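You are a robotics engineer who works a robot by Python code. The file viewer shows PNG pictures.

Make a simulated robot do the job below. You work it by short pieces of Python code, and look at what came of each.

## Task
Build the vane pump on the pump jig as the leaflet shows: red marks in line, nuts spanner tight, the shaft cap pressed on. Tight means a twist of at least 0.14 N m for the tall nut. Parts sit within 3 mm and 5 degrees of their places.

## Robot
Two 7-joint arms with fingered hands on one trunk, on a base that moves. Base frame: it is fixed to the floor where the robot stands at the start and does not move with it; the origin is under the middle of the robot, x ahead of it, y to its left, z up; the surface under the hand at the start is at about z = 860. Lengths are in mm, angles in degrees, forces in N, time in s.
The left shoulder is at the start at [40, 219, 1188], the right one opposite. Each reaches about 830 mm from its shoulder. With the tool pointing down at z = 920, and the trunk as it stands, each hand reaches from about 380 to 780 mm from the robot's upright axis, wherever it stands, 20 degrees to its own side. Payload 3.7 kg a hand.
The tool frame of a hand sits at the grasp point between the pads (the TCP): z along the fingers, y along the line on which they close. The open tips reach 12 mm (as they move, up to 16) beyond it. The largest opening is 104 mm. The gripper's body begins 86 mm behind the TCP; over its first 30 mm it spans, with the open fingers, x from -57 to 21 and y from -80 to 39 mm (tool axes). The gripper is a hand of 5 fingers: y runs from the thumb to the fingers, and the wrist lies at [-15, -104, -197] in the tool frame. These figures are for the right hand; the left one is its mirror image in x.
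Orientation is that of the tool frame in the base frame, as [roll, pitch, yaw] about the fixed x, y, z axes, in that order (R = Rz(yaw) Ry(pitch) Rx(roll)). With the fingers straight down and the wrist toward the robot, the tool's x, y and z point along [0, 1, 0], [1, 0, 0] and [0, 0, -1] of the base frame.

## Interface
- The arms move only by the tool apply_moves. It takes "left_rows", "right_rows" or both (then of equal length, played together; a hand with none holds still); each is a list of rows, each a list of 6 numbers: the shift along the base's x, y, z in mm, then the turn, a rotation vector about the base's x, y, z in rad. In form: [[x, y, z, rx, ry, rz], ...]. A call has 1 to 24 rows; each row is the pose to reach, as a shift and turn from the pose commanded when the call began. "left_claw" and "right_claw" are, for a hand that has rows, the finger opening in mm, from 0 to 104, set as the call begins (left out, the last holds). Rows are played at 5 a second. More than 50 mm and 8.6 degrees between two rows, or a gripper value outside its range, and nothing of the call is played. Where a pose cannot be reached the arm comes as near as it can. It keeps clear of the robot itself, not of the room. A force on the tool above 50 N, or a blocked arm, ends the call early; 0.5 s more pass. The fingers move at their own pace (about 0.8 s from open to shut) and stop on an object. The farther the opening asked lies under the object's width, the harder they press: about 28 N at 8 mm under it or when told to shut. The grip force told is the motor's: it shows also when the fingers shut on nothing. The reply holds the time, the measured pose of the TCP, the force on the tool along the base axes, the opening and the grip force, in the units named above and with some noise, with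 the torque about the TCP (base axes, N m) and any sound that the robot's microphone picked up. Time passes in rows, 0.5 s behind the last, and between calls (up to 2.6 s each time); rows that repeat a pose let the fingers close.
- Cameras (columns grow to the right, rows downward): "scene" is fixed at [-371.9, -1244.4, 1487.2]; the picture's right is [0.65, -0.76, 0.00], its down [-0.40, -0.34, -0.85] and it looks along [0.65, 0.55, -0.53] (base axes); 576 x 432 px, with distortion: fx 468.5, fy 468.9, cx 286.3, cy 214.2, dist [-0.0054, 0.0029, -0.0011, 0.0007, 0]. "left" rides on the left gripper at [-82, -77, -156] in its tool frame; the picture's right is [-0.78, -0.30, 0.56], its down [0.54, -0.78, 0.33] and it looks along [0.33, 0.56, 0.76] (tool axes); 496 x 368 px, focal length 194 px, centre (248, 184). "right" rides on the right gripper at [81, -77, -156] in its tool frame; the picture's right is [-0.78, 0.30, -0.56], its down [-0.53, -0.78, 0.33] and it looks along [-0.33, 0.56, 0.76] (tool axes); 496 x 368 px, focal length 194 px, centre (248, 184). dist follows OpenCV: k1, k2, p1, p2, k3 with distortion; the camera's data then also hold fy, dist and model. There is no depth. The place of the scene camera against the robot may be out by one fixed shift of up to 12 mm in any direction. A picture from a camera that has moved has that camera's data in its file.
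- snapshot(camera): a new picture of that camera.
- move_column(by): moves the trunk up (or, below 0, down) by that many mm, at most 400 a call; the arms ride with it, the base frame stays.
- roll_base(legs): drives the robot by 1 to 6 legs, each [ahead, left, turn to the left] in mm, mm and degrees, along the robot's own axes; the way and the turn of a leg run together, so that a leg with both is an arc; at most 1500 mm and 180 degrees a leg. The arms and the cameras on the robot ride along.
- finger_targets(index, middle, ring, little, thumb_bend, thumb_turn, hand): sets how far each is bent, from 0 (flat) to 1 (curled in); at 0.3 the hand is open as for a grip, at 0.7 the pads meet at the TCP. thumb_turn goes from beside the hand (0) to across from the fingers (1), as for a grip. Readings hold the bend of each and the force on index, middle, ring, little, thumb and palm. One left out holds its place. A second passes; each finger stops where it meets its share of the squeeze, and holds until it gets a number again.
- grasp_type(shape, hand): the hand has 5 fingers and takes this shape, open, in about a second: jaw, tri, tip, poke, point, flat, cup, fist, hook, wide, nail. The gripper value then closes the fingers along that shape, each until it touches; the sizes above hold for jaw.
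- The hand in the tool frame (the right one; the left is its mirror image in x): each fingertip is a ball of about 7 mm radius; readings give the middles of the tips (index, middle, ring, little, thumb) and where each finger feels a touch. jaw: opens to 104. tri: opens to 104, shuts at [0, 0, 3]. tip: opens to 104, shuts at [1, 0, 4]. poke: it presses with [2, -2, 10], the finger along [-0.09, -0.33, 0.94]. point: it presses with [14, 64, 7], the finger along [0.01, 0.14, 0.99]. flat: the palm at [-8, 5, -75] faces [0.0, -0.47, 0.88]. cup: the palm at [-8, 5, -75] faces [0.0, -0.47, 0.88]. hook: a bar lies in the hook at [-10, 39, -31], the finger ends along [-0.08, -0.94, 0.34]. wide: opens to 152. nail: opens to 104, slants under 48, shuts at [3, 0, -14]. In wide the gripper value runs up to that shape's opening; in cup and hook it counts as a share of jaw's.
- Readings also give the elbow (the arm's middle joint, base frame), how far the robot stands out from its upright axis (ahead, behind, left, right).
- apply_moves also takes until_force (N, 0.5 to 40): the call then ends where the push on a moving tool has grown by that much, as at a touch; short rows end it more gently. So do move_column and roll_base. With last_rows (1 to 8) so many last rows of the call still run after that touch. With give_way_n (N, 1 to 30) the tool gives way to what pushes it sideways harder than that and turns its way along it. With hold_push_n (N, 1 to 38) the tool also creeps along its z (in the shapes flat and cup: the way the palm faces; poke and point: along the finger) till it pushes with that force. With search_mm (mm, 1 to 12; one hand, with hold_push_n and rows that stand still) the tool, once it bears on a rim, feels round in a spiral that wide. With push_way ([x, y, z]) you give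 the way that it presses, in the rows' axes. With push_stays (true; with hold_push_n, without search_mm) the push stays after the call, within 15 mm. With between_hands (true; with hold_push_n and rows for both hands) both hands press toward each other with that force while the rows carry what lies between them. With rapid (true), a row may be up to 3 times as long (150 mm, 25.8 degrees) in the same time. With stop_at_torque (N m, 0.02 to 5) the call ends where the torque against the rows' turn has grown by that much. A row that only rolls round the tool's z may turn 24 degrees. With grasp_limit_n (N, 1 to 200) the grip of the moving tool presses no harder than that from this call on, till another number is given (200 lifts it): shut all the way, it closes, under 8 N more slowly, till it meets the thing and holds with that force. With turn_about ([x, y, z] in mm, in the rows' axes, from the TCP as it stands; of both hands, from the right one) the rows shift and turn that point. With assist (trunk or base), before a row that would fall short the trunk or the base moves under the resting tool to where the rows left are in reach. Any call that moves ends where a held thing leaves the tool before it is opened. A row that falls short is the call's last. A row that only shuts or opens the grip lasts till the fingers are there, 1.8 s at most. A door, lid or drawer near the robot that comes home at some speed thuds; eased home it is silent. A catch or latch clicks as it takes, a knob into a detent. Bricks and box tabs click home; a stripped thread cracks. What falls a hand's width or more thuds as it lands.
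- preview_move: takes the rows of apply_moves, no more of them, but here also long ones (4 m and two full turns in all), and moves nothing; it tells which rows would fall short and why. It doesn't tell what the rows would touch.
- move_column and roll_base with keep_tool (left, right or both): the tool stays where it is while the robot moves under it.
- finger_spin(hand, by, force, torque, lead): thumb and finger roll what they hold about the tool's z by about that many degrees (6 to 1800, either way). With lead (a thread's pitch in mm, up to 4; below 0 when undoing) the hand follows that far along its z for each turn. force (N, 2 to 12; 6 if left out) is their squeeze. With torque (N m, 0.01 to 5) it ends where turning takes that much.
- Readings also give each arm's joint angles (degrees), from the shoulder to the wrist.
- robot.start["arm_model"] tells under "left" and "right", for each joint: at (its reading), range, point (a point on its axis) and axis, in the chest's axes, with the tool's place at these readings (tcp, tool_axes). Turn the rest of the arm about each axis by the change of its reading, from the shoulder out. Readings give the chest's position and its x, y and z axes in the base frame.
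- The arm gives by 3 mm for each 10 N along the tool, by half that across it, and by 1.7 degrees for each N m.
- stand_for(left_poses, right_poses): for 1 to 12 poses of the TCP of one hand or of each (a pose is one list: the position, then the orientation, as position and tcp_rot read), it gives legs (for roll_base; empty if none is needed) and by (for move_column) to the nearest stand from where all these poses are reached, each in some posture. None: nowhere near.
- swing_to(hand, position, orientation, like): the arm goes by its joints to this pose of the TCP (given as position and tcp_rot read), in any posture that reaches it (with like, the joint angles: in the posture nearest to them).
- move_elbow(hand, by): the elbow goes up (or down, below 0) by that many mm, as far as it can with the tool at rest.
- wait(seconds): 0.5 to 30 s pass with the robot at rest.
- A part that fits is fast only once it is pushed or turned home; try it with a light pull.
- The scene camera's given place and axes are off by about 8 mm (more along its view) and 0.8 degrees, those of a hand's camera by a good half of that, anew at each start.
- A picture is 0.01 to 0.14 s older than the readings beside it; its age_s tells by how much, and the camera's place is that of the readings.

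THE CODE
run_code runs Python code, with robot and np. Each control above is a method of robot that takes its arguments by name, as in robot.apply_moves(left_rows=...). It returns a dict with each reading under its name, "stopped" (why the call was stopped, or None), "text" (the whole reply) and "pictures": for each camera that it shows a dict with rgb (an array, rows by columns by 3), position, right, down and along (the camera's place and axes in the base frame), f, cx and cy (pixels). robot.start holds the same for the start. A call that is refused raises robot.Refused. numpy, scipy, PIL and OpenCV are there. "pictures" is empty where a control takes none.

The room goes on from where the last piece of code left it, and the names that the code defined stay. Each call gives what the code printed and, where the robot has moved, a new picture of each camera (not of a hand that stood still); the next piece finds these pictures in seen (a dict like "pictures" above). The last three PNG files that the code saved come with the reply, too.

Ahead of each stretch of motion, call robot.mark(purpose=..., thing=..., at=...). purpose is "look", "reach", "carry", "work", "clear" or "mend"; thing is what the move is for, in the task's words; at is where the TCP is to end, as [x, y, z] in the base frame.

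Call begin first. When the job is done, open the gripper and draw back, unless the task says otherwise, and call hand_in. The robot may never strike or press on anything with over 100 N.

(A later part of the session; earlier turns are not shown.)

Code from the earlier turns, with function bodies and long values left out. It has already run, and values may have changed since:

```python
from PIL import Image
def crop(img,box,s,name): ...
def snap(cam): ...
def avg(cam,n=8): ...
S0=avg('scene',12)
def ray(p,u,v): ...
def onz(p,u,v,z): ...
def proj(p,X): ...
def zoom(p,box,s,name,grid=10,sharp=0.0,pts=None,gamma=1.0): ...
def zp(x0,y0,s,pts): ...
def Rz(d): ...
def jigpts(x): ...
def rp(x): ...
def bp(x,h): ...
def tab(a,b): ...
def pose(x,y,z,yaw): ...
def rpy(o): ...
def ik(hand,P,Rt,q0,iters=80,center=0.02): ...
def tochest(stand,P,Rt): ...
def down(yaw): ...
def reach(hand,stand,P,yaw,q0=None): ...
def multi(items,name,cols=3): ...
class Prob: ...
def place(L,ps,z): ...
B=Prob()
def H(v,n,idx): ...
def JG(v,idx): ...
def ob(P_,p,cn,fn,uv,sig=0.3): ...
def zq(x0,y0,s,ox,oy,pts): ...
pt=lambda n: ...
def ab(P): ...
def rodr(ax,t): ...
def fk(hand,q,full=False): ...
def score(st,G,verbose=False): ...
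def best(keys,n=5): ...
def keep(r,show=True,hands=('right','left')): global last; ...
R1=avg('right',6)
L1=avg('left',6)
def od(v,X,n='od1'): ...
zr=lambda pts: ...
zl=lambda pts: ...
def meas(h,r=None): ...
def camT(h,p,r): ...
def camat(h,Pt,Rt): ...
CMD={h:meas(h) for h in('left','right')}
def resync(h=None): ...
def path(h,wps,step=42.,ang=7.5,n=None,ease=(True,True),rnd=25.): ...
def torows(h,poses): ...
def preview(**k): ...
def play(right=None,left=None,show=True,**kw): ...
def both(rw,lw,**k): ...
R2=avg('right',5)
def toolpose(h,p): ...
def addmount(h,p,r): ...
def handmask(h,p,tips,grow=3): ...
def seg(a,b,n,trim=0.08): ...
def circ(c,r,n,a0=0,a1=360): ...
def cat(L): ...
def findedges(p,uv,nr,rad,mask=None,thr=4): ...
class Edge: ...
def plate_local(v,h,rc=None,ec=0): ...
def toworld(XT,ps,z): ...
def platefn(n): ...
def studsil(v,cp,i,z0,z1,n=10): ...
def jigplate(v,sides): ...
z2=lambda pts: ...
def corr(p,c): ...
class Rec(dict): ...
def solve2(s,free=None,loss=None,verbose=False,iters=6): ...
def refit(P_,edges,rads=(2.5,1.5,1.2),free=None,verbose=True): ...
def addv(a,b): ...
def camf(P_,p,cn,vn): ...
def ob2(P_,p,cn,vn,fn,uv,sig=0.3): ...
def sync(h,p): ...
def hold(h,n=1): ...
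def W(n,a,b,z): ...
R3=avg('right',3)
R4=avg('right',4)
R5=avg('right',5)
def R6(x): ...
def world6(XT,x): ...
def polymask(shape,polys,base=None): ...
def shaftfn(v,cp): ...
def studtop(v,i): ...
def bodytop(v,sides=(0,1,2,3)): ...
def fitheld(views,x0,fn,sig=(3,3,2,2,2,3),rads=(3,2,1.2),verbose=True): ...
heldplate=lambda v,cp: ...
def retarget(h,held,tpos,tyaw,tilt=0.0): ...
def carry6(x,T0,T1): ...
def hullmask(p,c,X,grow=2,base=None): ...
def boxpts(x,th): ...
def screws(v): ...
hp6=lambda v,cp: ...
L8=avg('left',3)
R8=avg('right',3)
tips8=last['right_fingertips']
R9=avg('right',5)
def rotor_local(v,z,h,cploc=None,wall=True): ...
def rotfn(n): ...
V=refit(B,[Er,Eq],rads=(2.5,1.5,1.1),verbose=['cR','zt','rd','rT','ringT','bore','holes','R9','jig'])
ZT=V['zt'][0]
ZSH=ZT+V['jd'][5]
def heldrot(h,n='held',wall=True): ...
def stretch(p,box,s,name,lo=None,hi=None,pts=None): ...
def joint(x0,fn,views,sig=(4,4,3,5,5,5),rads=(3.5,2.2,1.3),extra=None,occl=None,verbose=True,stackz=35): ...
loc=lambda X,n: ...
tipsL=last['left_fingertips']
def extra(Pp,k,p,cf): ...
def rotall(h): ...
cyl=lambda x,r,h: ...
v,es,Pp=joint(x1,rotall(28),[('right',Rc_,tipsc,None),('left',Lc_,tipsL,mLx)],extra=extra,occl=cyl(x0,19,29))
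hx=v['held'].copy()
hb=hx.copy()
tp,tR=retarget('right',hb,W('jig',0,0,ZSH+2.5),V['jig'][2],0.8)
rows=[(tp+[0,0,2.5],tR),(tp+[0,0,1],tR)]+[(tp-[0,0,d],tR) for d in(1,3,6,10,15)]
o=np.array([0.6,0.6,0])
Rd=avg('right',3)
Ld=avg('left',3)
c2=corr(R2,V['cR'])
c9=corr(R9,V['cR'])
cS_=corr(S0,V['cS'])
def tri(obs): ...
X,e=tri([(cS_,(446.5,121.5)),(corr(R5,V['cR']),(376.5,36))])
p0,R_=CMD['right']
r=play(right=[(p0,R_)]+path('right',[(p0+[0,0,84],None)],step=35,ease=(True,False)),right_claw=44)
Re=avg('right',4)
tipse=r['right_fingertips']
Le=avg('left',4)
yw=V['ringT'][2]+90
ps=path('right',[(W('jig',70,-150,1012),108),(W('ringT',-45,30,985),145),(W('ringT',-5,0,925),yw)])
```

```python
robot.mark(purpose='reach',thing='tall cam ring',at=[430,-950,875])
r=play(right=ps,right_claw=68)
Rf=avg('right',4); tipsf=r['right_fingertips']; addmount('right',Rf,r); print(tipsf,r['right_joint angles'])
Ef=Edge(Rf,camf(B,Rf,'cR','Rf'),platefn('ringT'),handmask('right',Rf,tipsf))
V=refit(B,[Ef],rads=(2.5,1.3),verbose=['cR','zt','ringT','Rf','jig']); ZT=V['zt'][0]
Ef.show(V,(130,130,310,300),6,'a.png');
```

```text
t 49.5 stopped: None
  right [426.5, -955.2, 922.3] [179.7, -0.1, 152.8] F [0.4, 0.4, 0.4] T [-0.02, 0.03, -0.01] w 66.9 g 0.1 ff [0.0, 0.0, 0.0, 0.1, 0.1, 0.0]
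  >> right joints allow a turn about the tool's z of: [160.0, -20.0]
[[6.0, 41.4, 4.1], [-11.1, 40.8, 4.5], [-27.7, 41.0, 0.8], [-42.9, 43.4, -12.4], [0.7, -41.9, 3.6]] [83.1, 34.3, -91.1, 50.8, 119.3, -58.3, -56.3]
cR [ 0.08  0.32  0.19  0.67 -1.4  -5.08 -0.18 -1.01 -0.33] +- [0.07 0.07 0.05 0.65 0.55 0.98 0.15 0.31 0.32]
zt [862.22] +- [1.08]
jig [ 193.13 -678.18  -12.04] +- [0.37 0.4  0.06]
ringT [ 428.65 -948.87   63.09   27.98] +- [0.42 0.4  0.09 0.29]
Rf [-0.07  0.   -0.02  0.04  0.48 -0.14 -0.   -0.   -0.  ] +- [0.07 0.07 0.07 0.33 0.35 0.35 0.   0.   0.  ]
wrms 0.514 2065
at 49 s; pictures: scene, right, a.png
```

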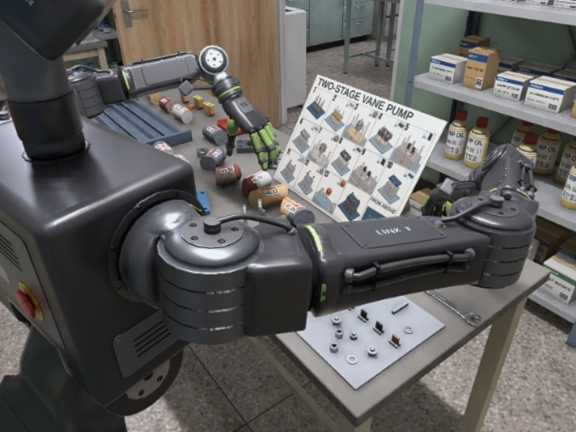

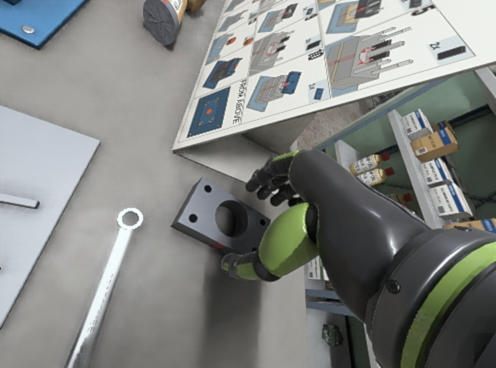

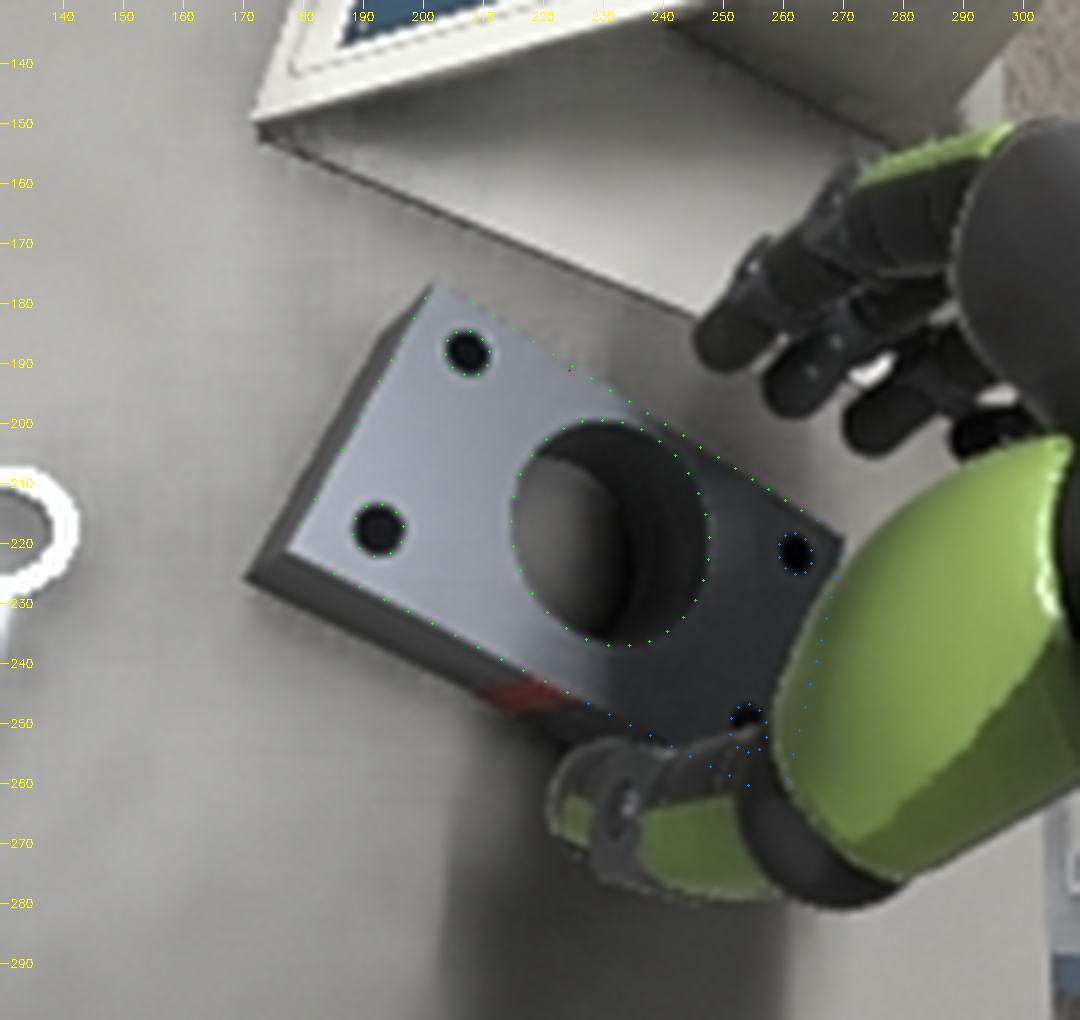

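```python
sync('right',Rf); yw=V['ringT'][2]+90; g=W('ringT',0.3,1.0,ZT+10+4)
r=play(right=path('right',[(g+[0,0,30],yw),(g,yw)],step=16,rnd=8))
Rg_=avg('right',2); Pt,Rt=toolpose('right',Rg_); e=Rt.T@(g-Pt); print('target in tool',e)
if np.abs(e).max()<2.5:
    r=play(right=hold('right',1),right_claw=40,grasp_limit_n=40); print(r['right_fingertips'])
    robot.mark(purpose='carry',thing='tall cam ring',at=[193,-678,909])
    if r['right_finger_force']>12:
        r=play(right=path('right',[(W('ringT',-6,0,ZT+14+35),None)],step=16,ease=(True,False))); print(r['right_fingertips'])
Rh=avg('right',4)
multi([(Rg_,(170,140,310,280),5),(Rh,(170,140,310,280),5)],'a.png',2)
```

```text
sync right [ 426.24 -954.68  921.76] [179.61  -0.17 152.8 ]
t 50.9 stopped: None
  right [428.0, -949.9, 877.4] [-179.6, -0.1, 153.2] F [0.4, -0.8, 0.4] T [0.02, -0.02, 0.0] w 66.9 g 0.1 ff [0.0, 0.1, 0.0, 0.0, 0.0, 0.1]
  >> right joints allow a turn about the tool's z of: [30.0, -10.0]
target in tool [1.42 0.73 2.07]
t 52.0 stopped: None
  right [429.3, -951.2, 877.8] [-179.5, -0.1, 153.2] F [-2.6, -1.1, 0.7] T [-0.01, 0.0, 0.09] w 48.1 g 28.1 ff [13.9, 7.9, 3.3, 0.3, 27.4, 0.0]
  >> right joints allow a turn about the tool's z of: [30.0, -10.0]
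[[6.1, 33.4, 4.1], [-11.0, 33.9, 3.3], [-27.7, 34.2, -0.2], [-42.0, 33.8, -12.3], [1.2, -33.0, 2.9]]
t 53.8 stopped: None
  right [426.4, -956.5, 914.3] [-179.6, -0.2, 153.1] F [0.1, 0.7, -9.4] T [-0.04, -0.03, 0.0] w 46.4 g 21.8 ff [11.2, 6.4, 3.3, 0.7, 21.6, 0.1]
  >> right joints allow a turn about the tool's z of: [160.0, -20.0]
[[6.1, 33.4, 4.1], [-11.0, 33.9, 3.3], [-27.7, 34.2, -0.2], [-42.0, 33.8, -12.3], [0.5, -33.2, 3.4]]
at 54 s; pictures: scene, right, a.png
```

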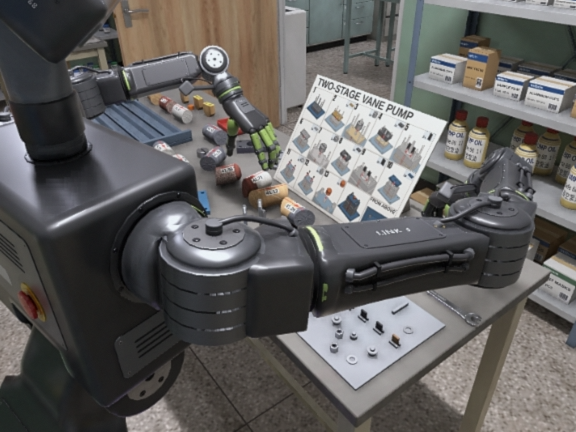

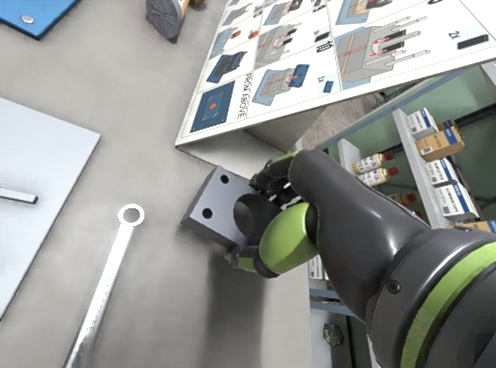

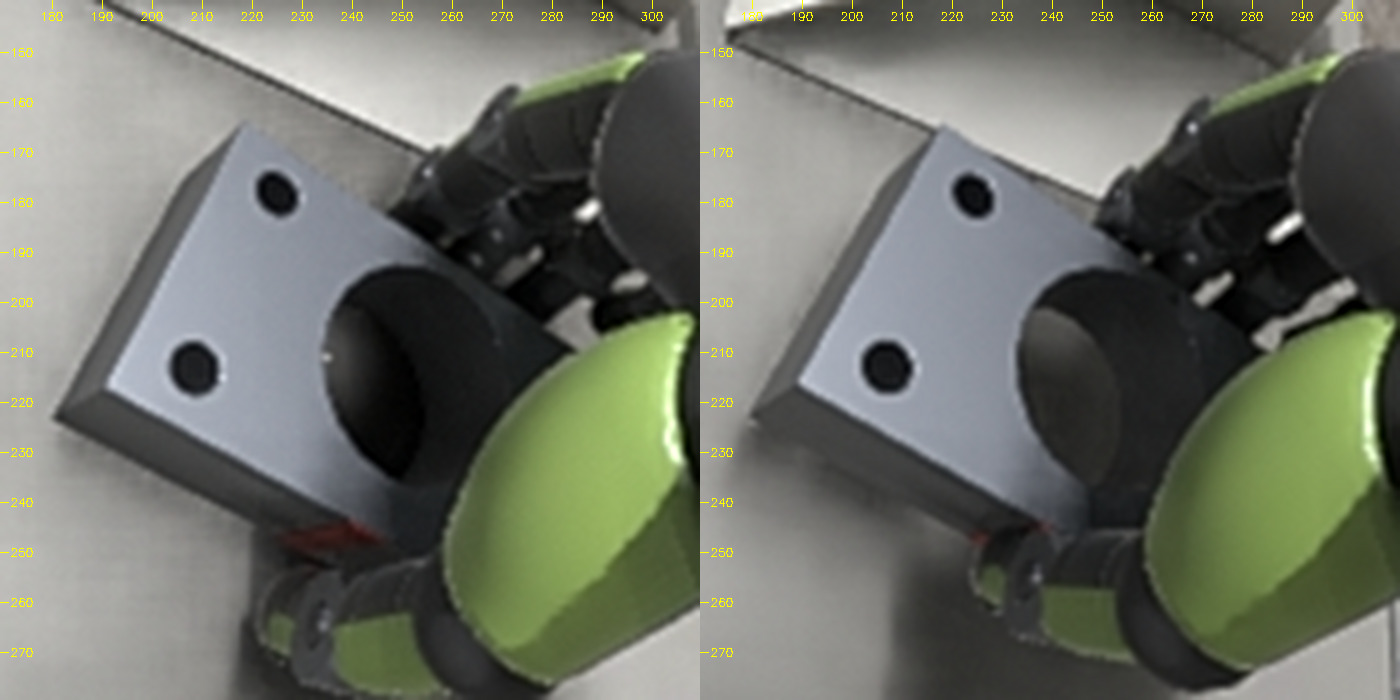

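```python
ZSH=ZT+V['jd'][5]; ZS=ZT+V['jd'][4]; YJ=V['jig'][2]+90
g=W('jig',0,-0.5,ZSH+8+16)
ps=path('right',[(W('ringT',-55,35,985),140),(W('jig',60,-150,1022),100),(g+[0,-12,12],YJ),(g,YJ)],step=36,ang=6.5,rnd=20); print(len(ps))
r=play(right=ps)
Ri=avg('right',5); Li=avg('left',5); tipsi=r['right_fingertips']; addmount('right',Ri,r); addmount('left',Li,r)
def ring_local(v,h,cl):
    a,b=v['dim'][:2]; L=[plate_local(v,0,*v['bore'])]
    if cl[0]<-a: L.append(seg((-a,b,-h),(-a,-b,-h),14))
    if cl[0]>a: L.append(seg((a,b,-h),(a,-b,-h),14))
    if cl[1]>b: L.append(seg((-a,b,-h),(a,b,-h),10))
    if cl[1]<-b: L.append(seg((-a,-b,-h),(a,-b,-h),10))
    return cat(L)
def heldring(h,cps):
    def f(v,cp):
        x=v['held']; return world6(ring_local(v,h,Rz(cps[5]).T@(cp-cps[:3])),x)
    return f
Pt,Rt=toolpose('right',Ri); x0=np.r_[Pt+Rt@[0.8,0,-12],0,0,V['jig'][2]]
v,es,Pp=joint(x0,heldring(28,x0),[('right',Ri,tipsi,None),('left',Li,r['left_fingertips'],None)],occl=boxpts(x0,28),stackz=65)
es[0].show(v,(140,150,290,300),6,'a.png',[es[1]],gamma=.8); es[2].show(v,(245,0,385,180),6,'b.png',[es[3]],gamma=.8); 
print('bottom',loc(v['held'][:3]+R6(v['held'])@[0,0,-28],'jig')+[0,0,ZT])
```

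```text
16
t 58.2 stopped: None
  right [194.0, -677.5, 1007.1] [-179.4, 0.3, 77.9] F [0.4, 0.5, -10.0] T [0.01, 0.02, -0.02] w 46.4 g 22.1 ff [11.7, 6.4, 3.0, 1.1, 22.1, 0.1]
  >> right joints allow a turn about the tool's z of: [80.0, -250.0]
held [ 194.55 -677.53 1018.53   -1.01    0.08  -12.34] +- [0.13 0.2  0.24 0.11 0.21 0.11]
vw0 [ 0.05 -0.11 -0.01 -0.81 -0.38 -0.19 -0.    0.    0.  ] +- [0.05 0.05 0.06 0.25 0.26 0.29 0.   0.   0.  ]
vw1 [-0.03  0.08 -0.07 -0.25 -0.78 -0.74 -0.    0.    0.  ] +- [0.04 0.05 0.03 0.23 0.26 0.2  0.   0.   0.  ]
wrms 0.556 380
rel jig [   1.25    0.93 1018.53] tilt [-1.01  0.08] dyaw -0.30651579388016614
bottom [  1.21   0.44 990.53]
at 58 s; pictures: scene, right, a.png, b.png
```

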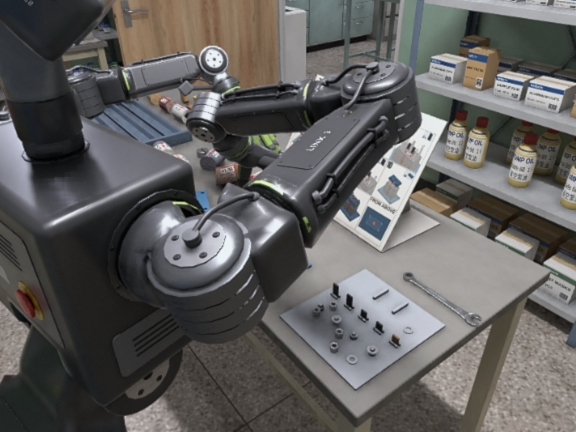

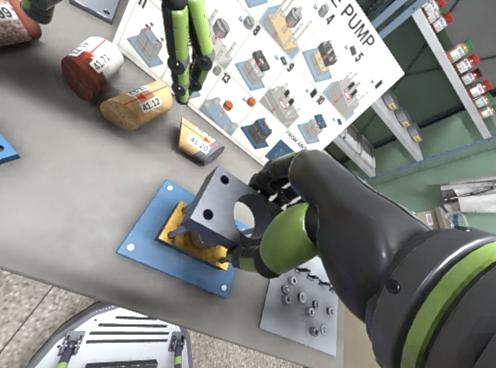

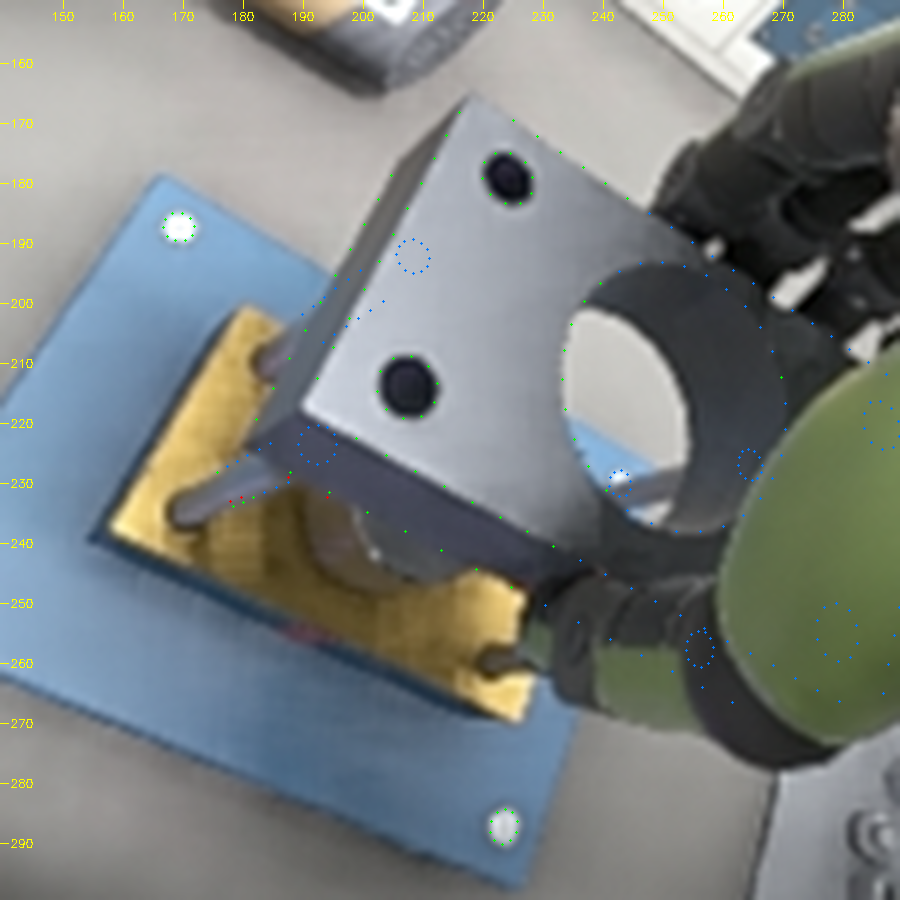

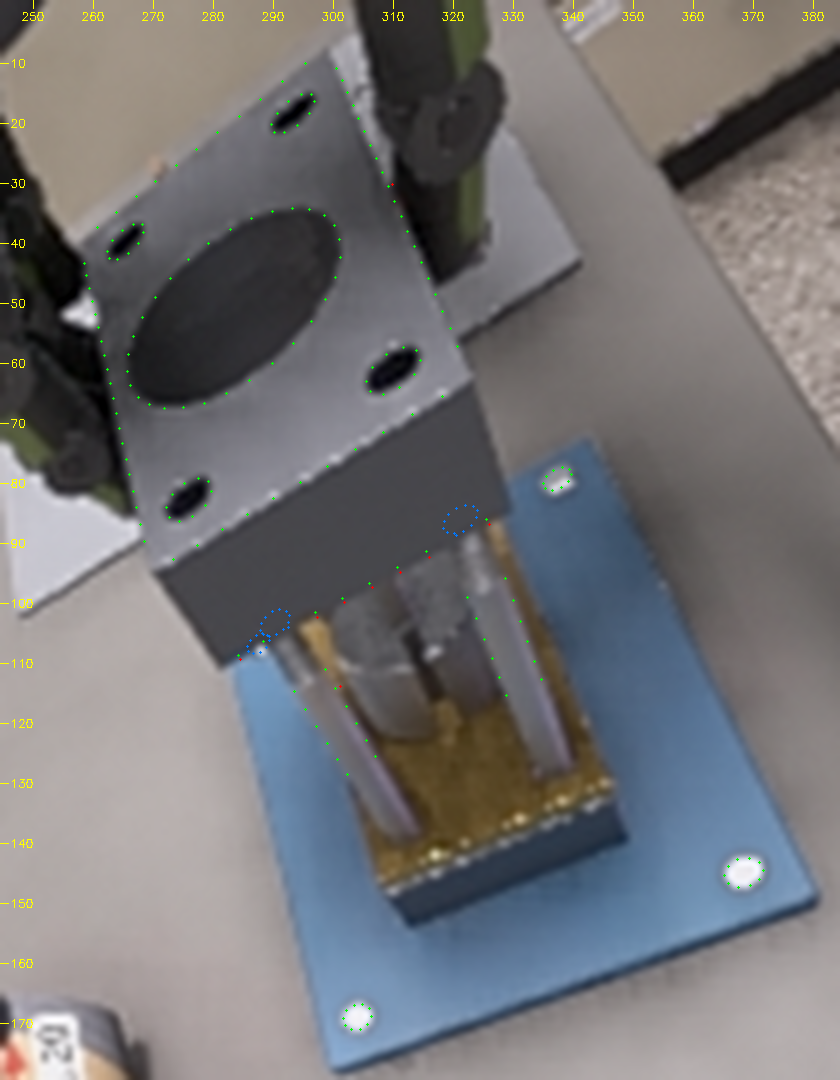

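```python
hx=v['held'].copy(); hb=hx.copy(); hb[:3]=hx[:3]+R6(hx)@[0,0,-28]
tp,tR=retarget('right',hb,W('jig',0,0,ZS+2.5),V['jig'][2],1.0)
rows=[(tp+[0,0,3],tR),(tp+[0,0,1],tR)]+[(tp-[0,0,d],tR) for d in(1.5,4,8,14,22,32,42,50,54)]
r=play(right=rows,until_force=6)
Rd=avg('right',3); Ld=avg('left',3)
multi([(Rd,(160,150,290,280),5),(Ld,(250,25,380,155),5)],'a.png',2)
```

```text
t 60.7 stopped: stopped in row 8 (right hand): the force on the tool changed by as much as was asked; the commanded pose now lies on the row's line, as far along as the tool got
  right [193.1, -679.6, 980.0] [-179.6, -0.8, 78.8] F [0.9, 0.9, -9.3] T [-0.02, -0.01, 0.03] w 46.5 g 23.1 ff [12.1, 5.9, 2.9, 1.6, 22.0, 0.1]
  >> right joints allow a turn about the tool's z of: [70.0, -260.0] | stopped in row 8 (right hand): the force on the tool changed by as much as was asked; the commanded pose now lies on the row's line, as far along as the tool got
at 61 s; pictures: scene, right, a.png
```

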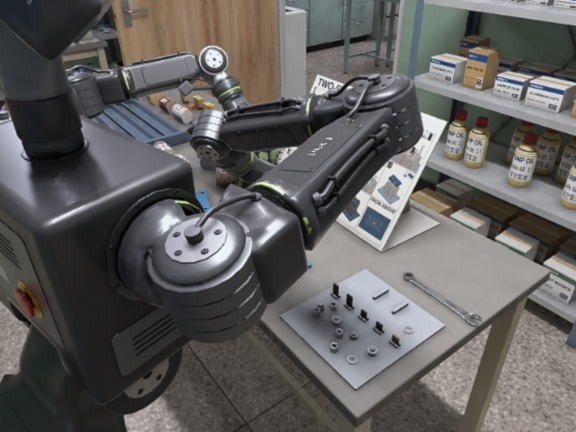

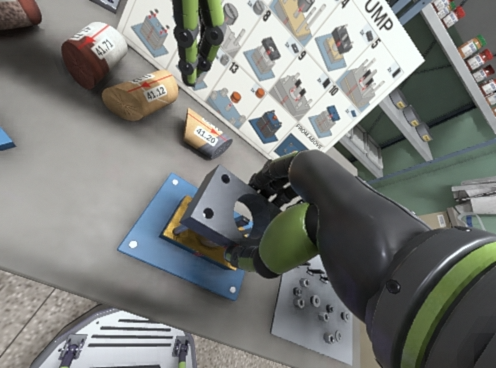

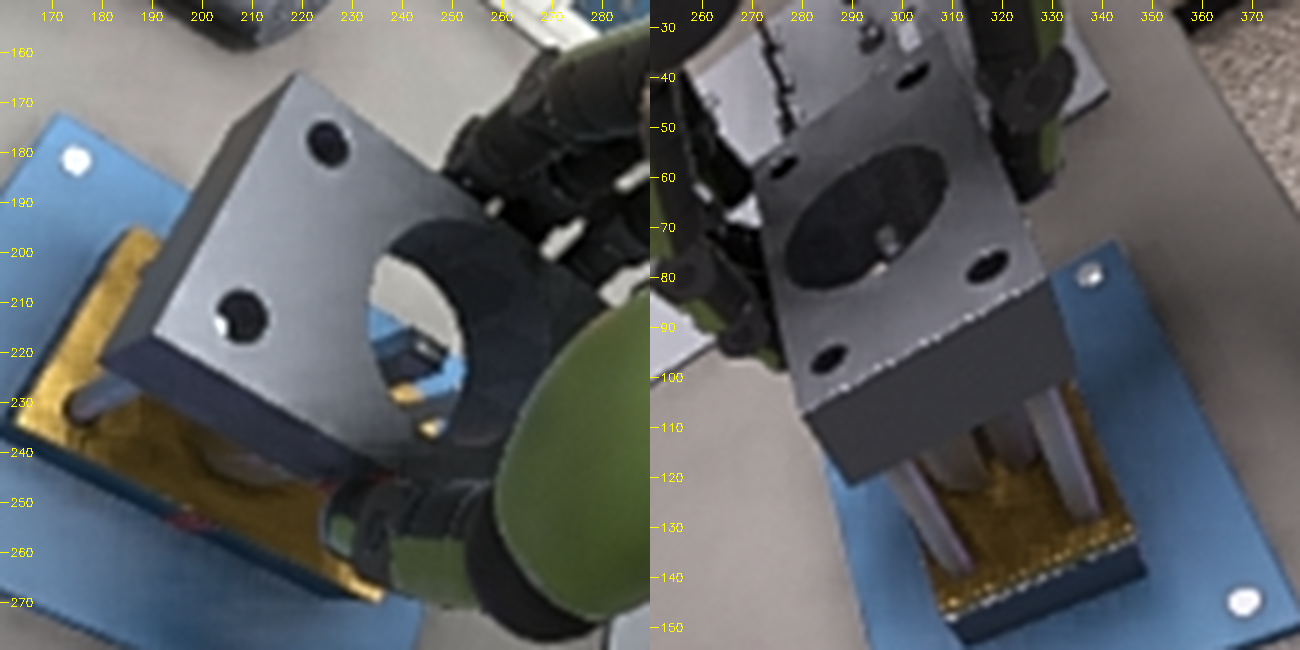

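```python
x0=carry6(hx,toolpose('right',Ri),toolpose('right',Rd))
v,es,Pp=joint(x0,heldring(28,x0),[('right',Rd,r['right_fingertips'],None),('left',Ld,r['left_fingertips'],None)],occl=boxpts(x0,28),stackz=65,rads=(2.5,1.3))
print('bottom',loc(v['held'][:3]+R6(v['held'])@[0,0,-28],'jig')+[0,0,ZT]); print(r['text'][-900:])
```

```text
held [ 193.44 -678.71  992.05    1.94    0.33  -12.5 ] +- [0.14 0.2  0.27 0.16 0.25 0.13]
vw0 [-0.11 -0.11 -0.08 -0.83  0.27 -0.09 -0.    0.   -0.  ] +- [0.06 0.06 0.06 0.25 0.26 0.28 0.   0.   0.  ]
vw1 [-0.03  0.06 -0.07 -0.12 -0.74 -0.81 -0.    0.    0.  ] +- [0.04 0.05 0.03 0.24 0.27 0.2  0.   0.   0.  ]
wrms 0.643 355
rel jig [  0.41  -0.46 992.05] tilt [1.94 0.33] dyaw -0.4692611276651135
bottom [  0.26   0.49 964.07]
, 0.5, 0.53, 0.55, 1.0]
right_finger forces: [12.1, 5.9, 2.9, 1.6, 22.0, 0.1]
right_fingertips: [[7.1, 33.6, 4.4], [-11.0, 33.9, 3.3], [-27.7, 34.2, -0.2], [-41.3, 31.5, -11.7], [0.6, -33.4, 3.4]]
right_touch: [[6.5, 29.4, 3.7], [-10.7, 29.3, 3.8], [-27.1, 28.3, -0.1], [-41.1, 27.4, -9.7], [0.3, -28.9, 3.2]]
right_joint angles: [102.8, 2.6, -103.6, 110.7, 65.2, -91.4, 122.0]
right_elbow: [141.2, -956.9, 1258.6]
right joints allow a turn about the tool's z of: [70.0, -260.0]
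trunk travel left (down, up): [-430.0, 41.0]
robot x, y, heading: [-210.0, -748.2, 0.4]
stands out: [582.0, 321.0, 516.0, 280.0]
chest position: [-204.9, -742.1, 1193.6]
chest axes: [[0.9999, 0.0117, -0.0036], [-0.0117, 0.9999, -0.002], [0.0036, 0.0021, 1.0]]
stopped in row 8 (right hand): the force on the tool changed by as much as was asked; the commanded pose now lies on the row's line, as far along as the tool got
at 61 s; pictures: none, as the robot has not moved
```

```python
hx=v['held'].copy(); hb=hx.copy(); hb[:3]=hx[:3]+R6(hx)@[0,0,-18]
tp,tR=retarget('right',hb,W('jig',0,0,hb[2]),V['jig'][2],0.9)
rows=[(tp-[0,0,d],tR) for d in(0.5,3,8,15,23,31,37)]
r=play(right=rows,until_force=8)
Rd=avg('right',3); Ld=avg('left',3)
x0=np.r_[W('jig',0,0,toolpose('right',Rd)[0][2]+12),0,0,V['jig'][2]]
v,es,Pp=joint(x0,heldring(28,x0),[('right',Rd,r['right_fingertips'],None),('left',Ld,r['left_fingertips'],None)],occl=boxpts(x0,28),stackz=100-1,rads=(2.5,1.3))
print('bottom',loc(v['held'][:3]+R6(v['held'])@[0,0,-28],'jig')+[0,0,ZT])
multi([(Rd,(160,150,290,280),5),(Ld,(250,45,380,175),5)],'a.png',2)
```

```text
t 62.8 stopped: None
  right [193.4, -679.1, 943.8] [-179.9, 1.0, 78.8] F [0.3, 1.9, -8.8] T [0.0, -0.05, 0.03] w 46.5 g 22.6 ff [12.2, 5.9, 2.9, 1.8, 22.2, 0.0]
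  >> right joints allow a turn about the tool's z of: [70.0, -80.0]
held [ 192.6  -677.79  955.54    0.88    0.43  -12.47] +- [0.14 0.17 0.27 0.15 0.28 0.13]
vw0 [-0.25 -0.05 -0.14 -0.48  1.34 -0.24 -0.    0.   -0.  ] +- [0.06 0.06 0.06 0.22 0.22 0.25 0.   0.   0.  ]
vw1 [-0.03  0.07 -0.05 -0.1  -0.74 -0.75 -0.    0.    0.  ] +- [0.04 0.05 0.04 0.25 0.27 0.21 0.   0.   0.  ]
wrms 0.573 358
rel jig [ -0.6    0.28 955.55] tilt [0.88 0.43] dyaw -0.43727304813322654
bottom [ -0.8    0.71 927.55]
at 63 s; pictures: scene, right, a.png
```

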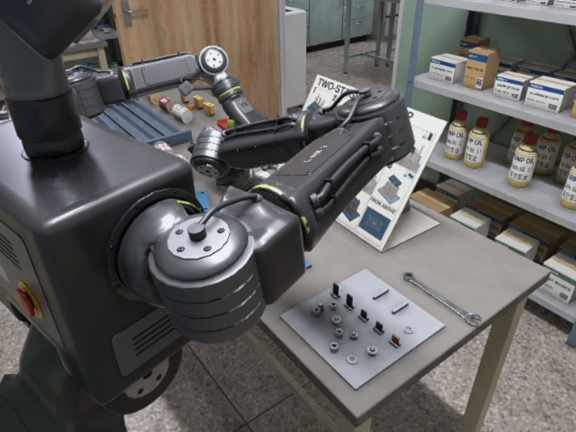

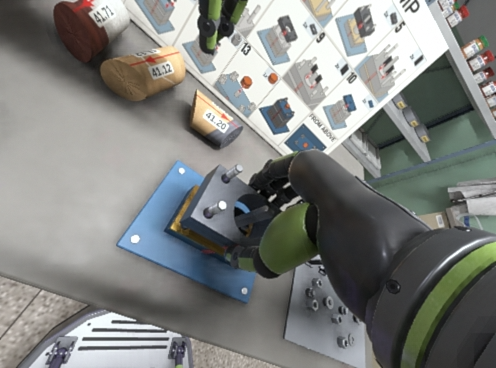

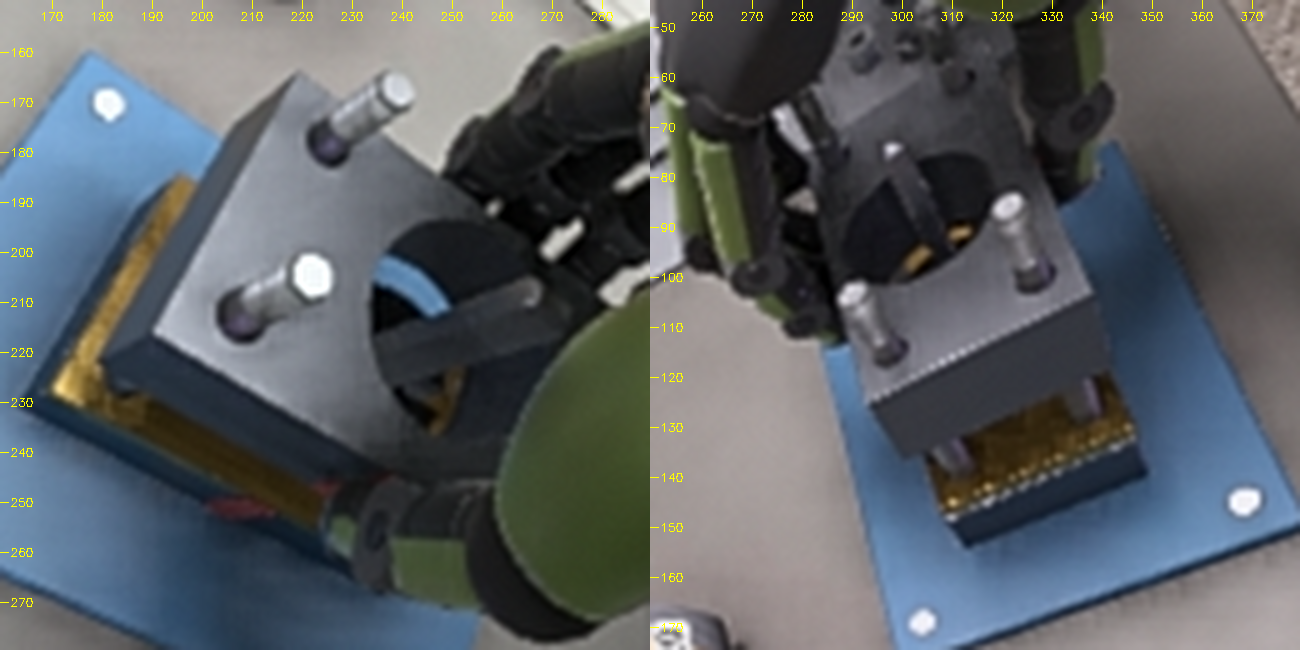

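```python
p0,R_=CMD['right']; o=np.array([0.1,0.4,0])
r=play(right=[(p0+o-[0,0,d],R_) for d in(3,6,10,16,22,27,31,34,37,39)],until_force=10)
Rd=avg('right',3); Ld=avg('left',3)
x0=np.r_[W('jig',0,0,toolpose('right',Rd)[0][2]+12),0,0,V['jig'][2]]
v,es,Pp=joint(x0,heldring(28,x0),[('right',Rd,r['right_fingertips'],None),('left',Ld,r['left_fingertips'],None)],occl=boxpts(x0,28),stackz=75,rads=(2.5,1.3))
print('bottom',loc(v['held'][:3]+R6(v['held'])@[0,0,-28],'jig')+[0,0,ZT])
multi([(Rd,(160,130,290,280),5),(Ld,(250,45,380,175),5)],'a.png',2)
```

```text
t 65.3 stopped: stopped in row 9 (right hand): the force on the tool changed by as much as was asked; the commanded pose now lies on the row's line, as far along as the tool got
  right [192.6, -678.7, 915.4] [-179.8, 1.0, 78.8] F [1.3, 0.8, -5.7] T [-0.06, 0.06, 0.04] w 47.1 g 23.2 ff [12.3, 6.2, 3.2, 2.4, 22.4, 0.1]
  >> right joints allow a turn about the tool's z of: [70.0, -80.0] | stopped in row 9 (right hand): the force on the tool changed by as much as was asked; the commanded pose now lies on the row's line, as far along as the tool got
held [ 192.44 -678.4   926.91   -0.11    0.05  -12.37] +- [0.15 0.17 0.31 0.2  0.33 0.14]
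vw0 [-0.07 -0.06 -0.01 -0.07  0.9   0.44  0.    0.   -0.  ] +- [0.06 0.06 0.05 0.2  0.2  0.22 0.   0.   0.  ]
vw1 [ 0.   -0.03  0.01 -0.2  -0.38 -0.12  0.    0.    0.  ] +- [0.05 0.05 0.04 0.26 0.28 0.21 0.   0.   0.  ]
wrms 0.563 358
rel jig [ -0.62  -0.35 926.91] tilt [-0.11  0.05] dyaw -0.3322346551865465
bottom [ -0.65  -0.4  898.91]
at 65 s; pictures: scene, right, a.png
```

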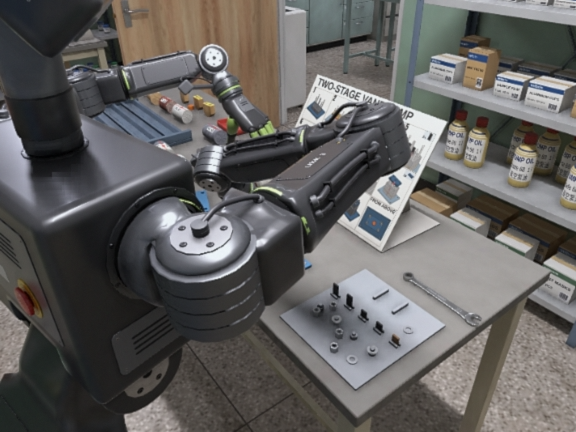

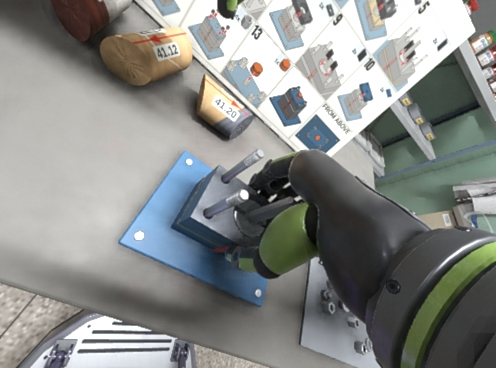

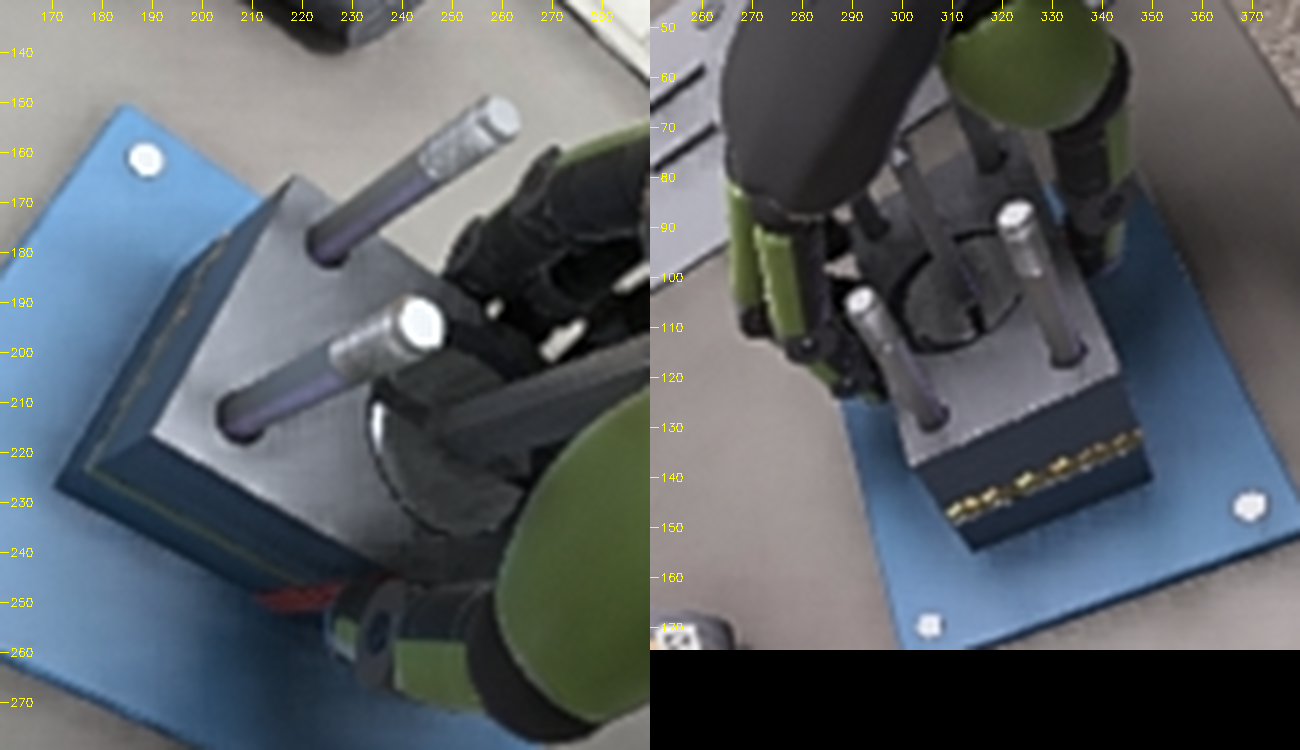

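```python
hring=v['held'].copy(); vring=v
x0=np.r_[W('jig',0,0,895),0,0,V['jig'][2]]
v,es,Pp=joint(x0,heldplate,[('right',R8,tips8,None),('left',L8,tipsL,None)],rads=(2.5,1.3),stackz=40,sig=(1,1,4,1,1,1))
a=es[0].show(v,(140,185,260,290),6,'a.png'); b=es[2].show(v,(275,70,365,175),6,'a.png')
x0=np.r_[W('jig',0,0,923),0,0,V['jig'][2]]
v,es,Pp=joint(x0,rotall(28),[('right',Re,tipse,None),('left',Le,tipsL,None)],rads=(2.5,1.3),stackz=40,sig=(1,1,4,1,1,3))
Image.fromarray(np.hstack([a,b])).save('a.png')
cL_=corr(Ld,V['cL']+vring['vw1']); cR_=corr(Rd,V['cR']+vring['vw0'])
pts=np.array([W('jig',p*29,52.8,z) for p in(-1,1) for z in(868.2,890.4,896,927)])
zoom(Ld,(295,105,360,165),16,'b.png',pts=proj(cL_,pts),gamma=.6); print(ZT+V['jd'][2:4])
```

```text
held [ 192.9  -678.35  896.24   -0.21   -0.46  -11.9 ] +- [0.1  0.17 0.29 0.22 0.42 0.12]
vw0 [ 0.06 -0.15 -0.01 -0.75  0.14 -0.1  -0.    0.    0.  ] +- [0.05 0.05 0.06 0.24 0.23 0.29 0.   0.   0.  ]
vw1 [-0.02 -0.03 -0.04 -0.19 -0.02  0.14  0.    0.    0.  ] +- [0.04 0.05 0.03 0.23 0.25 0.16 0.   0.   0.  ]
wrms 0.535 448
rel jig [ -0.19  -0.21 896.25] tilt [-0.21 -0.46] dyaw 0.1348366964546095
held [ 193.1  -678.6   925.44    0.11    0.53  -10.92] +- [0.11 0.2  0.31 0.45 0.41 0.53]
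vw0 [ 0.02 -0.03  0.01 -0.1   0.49  0.06  0.    0.   -0.  ] +- [0.05 0.05 0.06 0.24 0.24 0.31 0.   0.   0.  ]
vw1 [ 0.05  0.01 -0.09 -0.2  -0.64 -0.92 -0.    0.    0.  ] +- [0.04 0.05 0.03 0.23 0.26 0.16 0.   0.   0.  ]
wrms 0.53 402
rel jig [  0.06  -0.41 925.45] tilt [0.11 0.53] dyaw 1.1129389291762202
[868.09 890.31]
at 65 s; pictures: a.png, b.png
```

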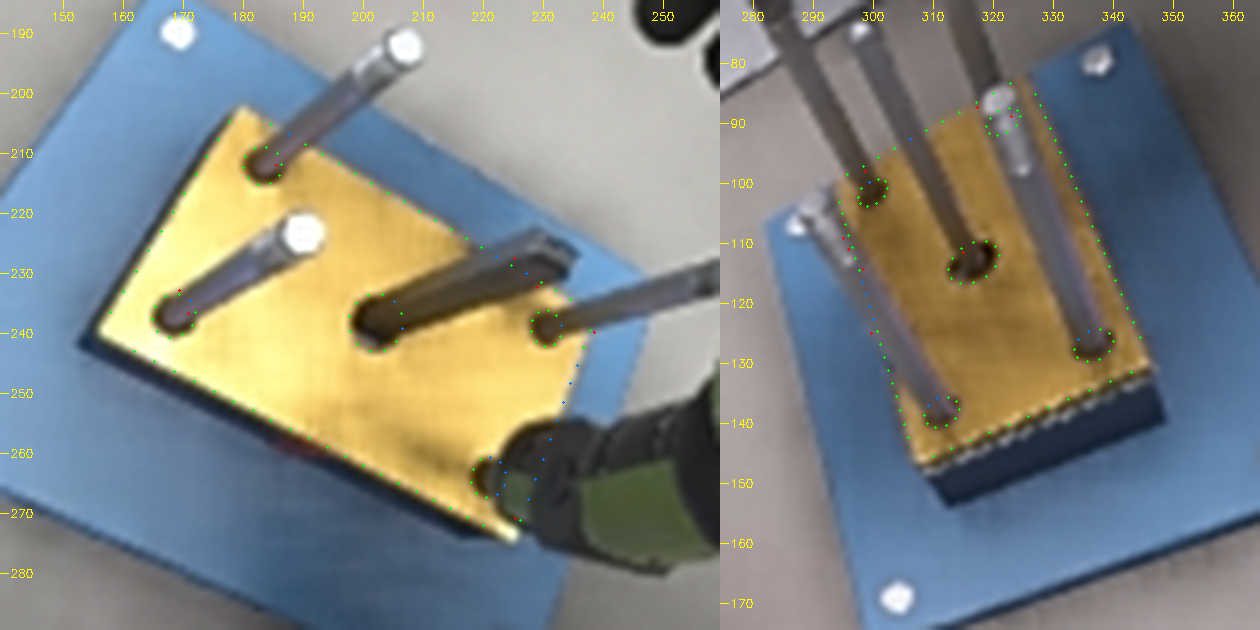

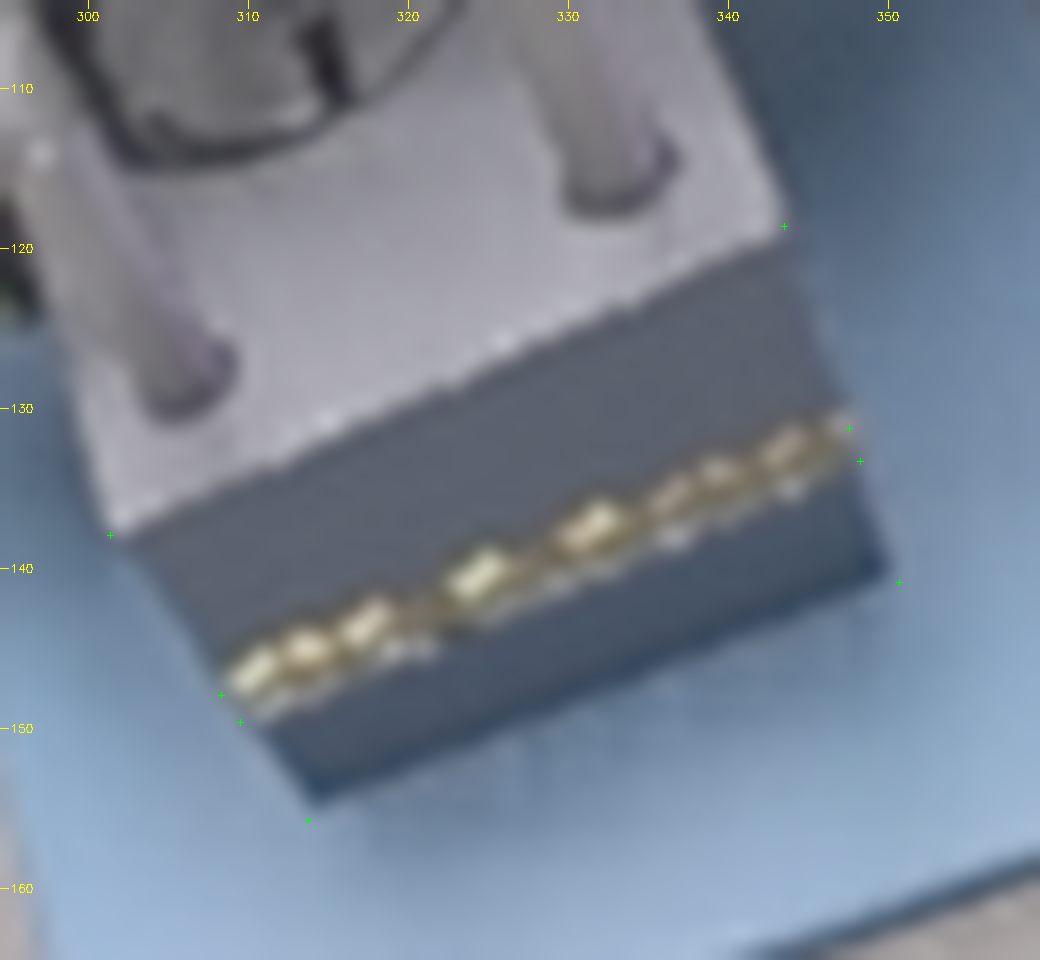

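```python
p0,R_=CMD['right']
robot.mark(purpose='clear',thing='tall cam ring',at=[193,-679,1002])
r=play(right=[(p0,R_),(p0,R_)]+path('right',[(p0+[0,0,87],None)],step=35,ease=(True,True)),right_claw=66)
Rj=avg('right',5); tipsj=r['right_fingertips']; Lj=avg('left',5); addmount('right',Rj,r); addmount('left',Lj,r)
multi([(Rj,(160,180,260,280),7),(Lj,(270,60,370,160),7)],'a.png',2)
multi([(R3,(145,245,235,290),10),(R4,(140,245,230,290),10),(R1,(35,120,80,165),10),(S0,(325,277,370,322),10),(R3,(225,265,315,310),10),(R4,(200,265,290,310),10)],'b.png',2)
```

```text
t 67.9 stopped: None
  right [192.3, -679.9, 1000.4] [-179.9, 0.9, 78.8] F [0.1, 0.1, -0.1] T [-0.02, 0.02, 0.03] w 67.4 g 0.0 ff [0.0, 0.0, 0.0, 0.0, 0.0, 0.0]
  >> right joints allow a turn about the tool's z of: [80.0, -260.0]
at 68 s; pictures: scene, right, a.png, b.png
```

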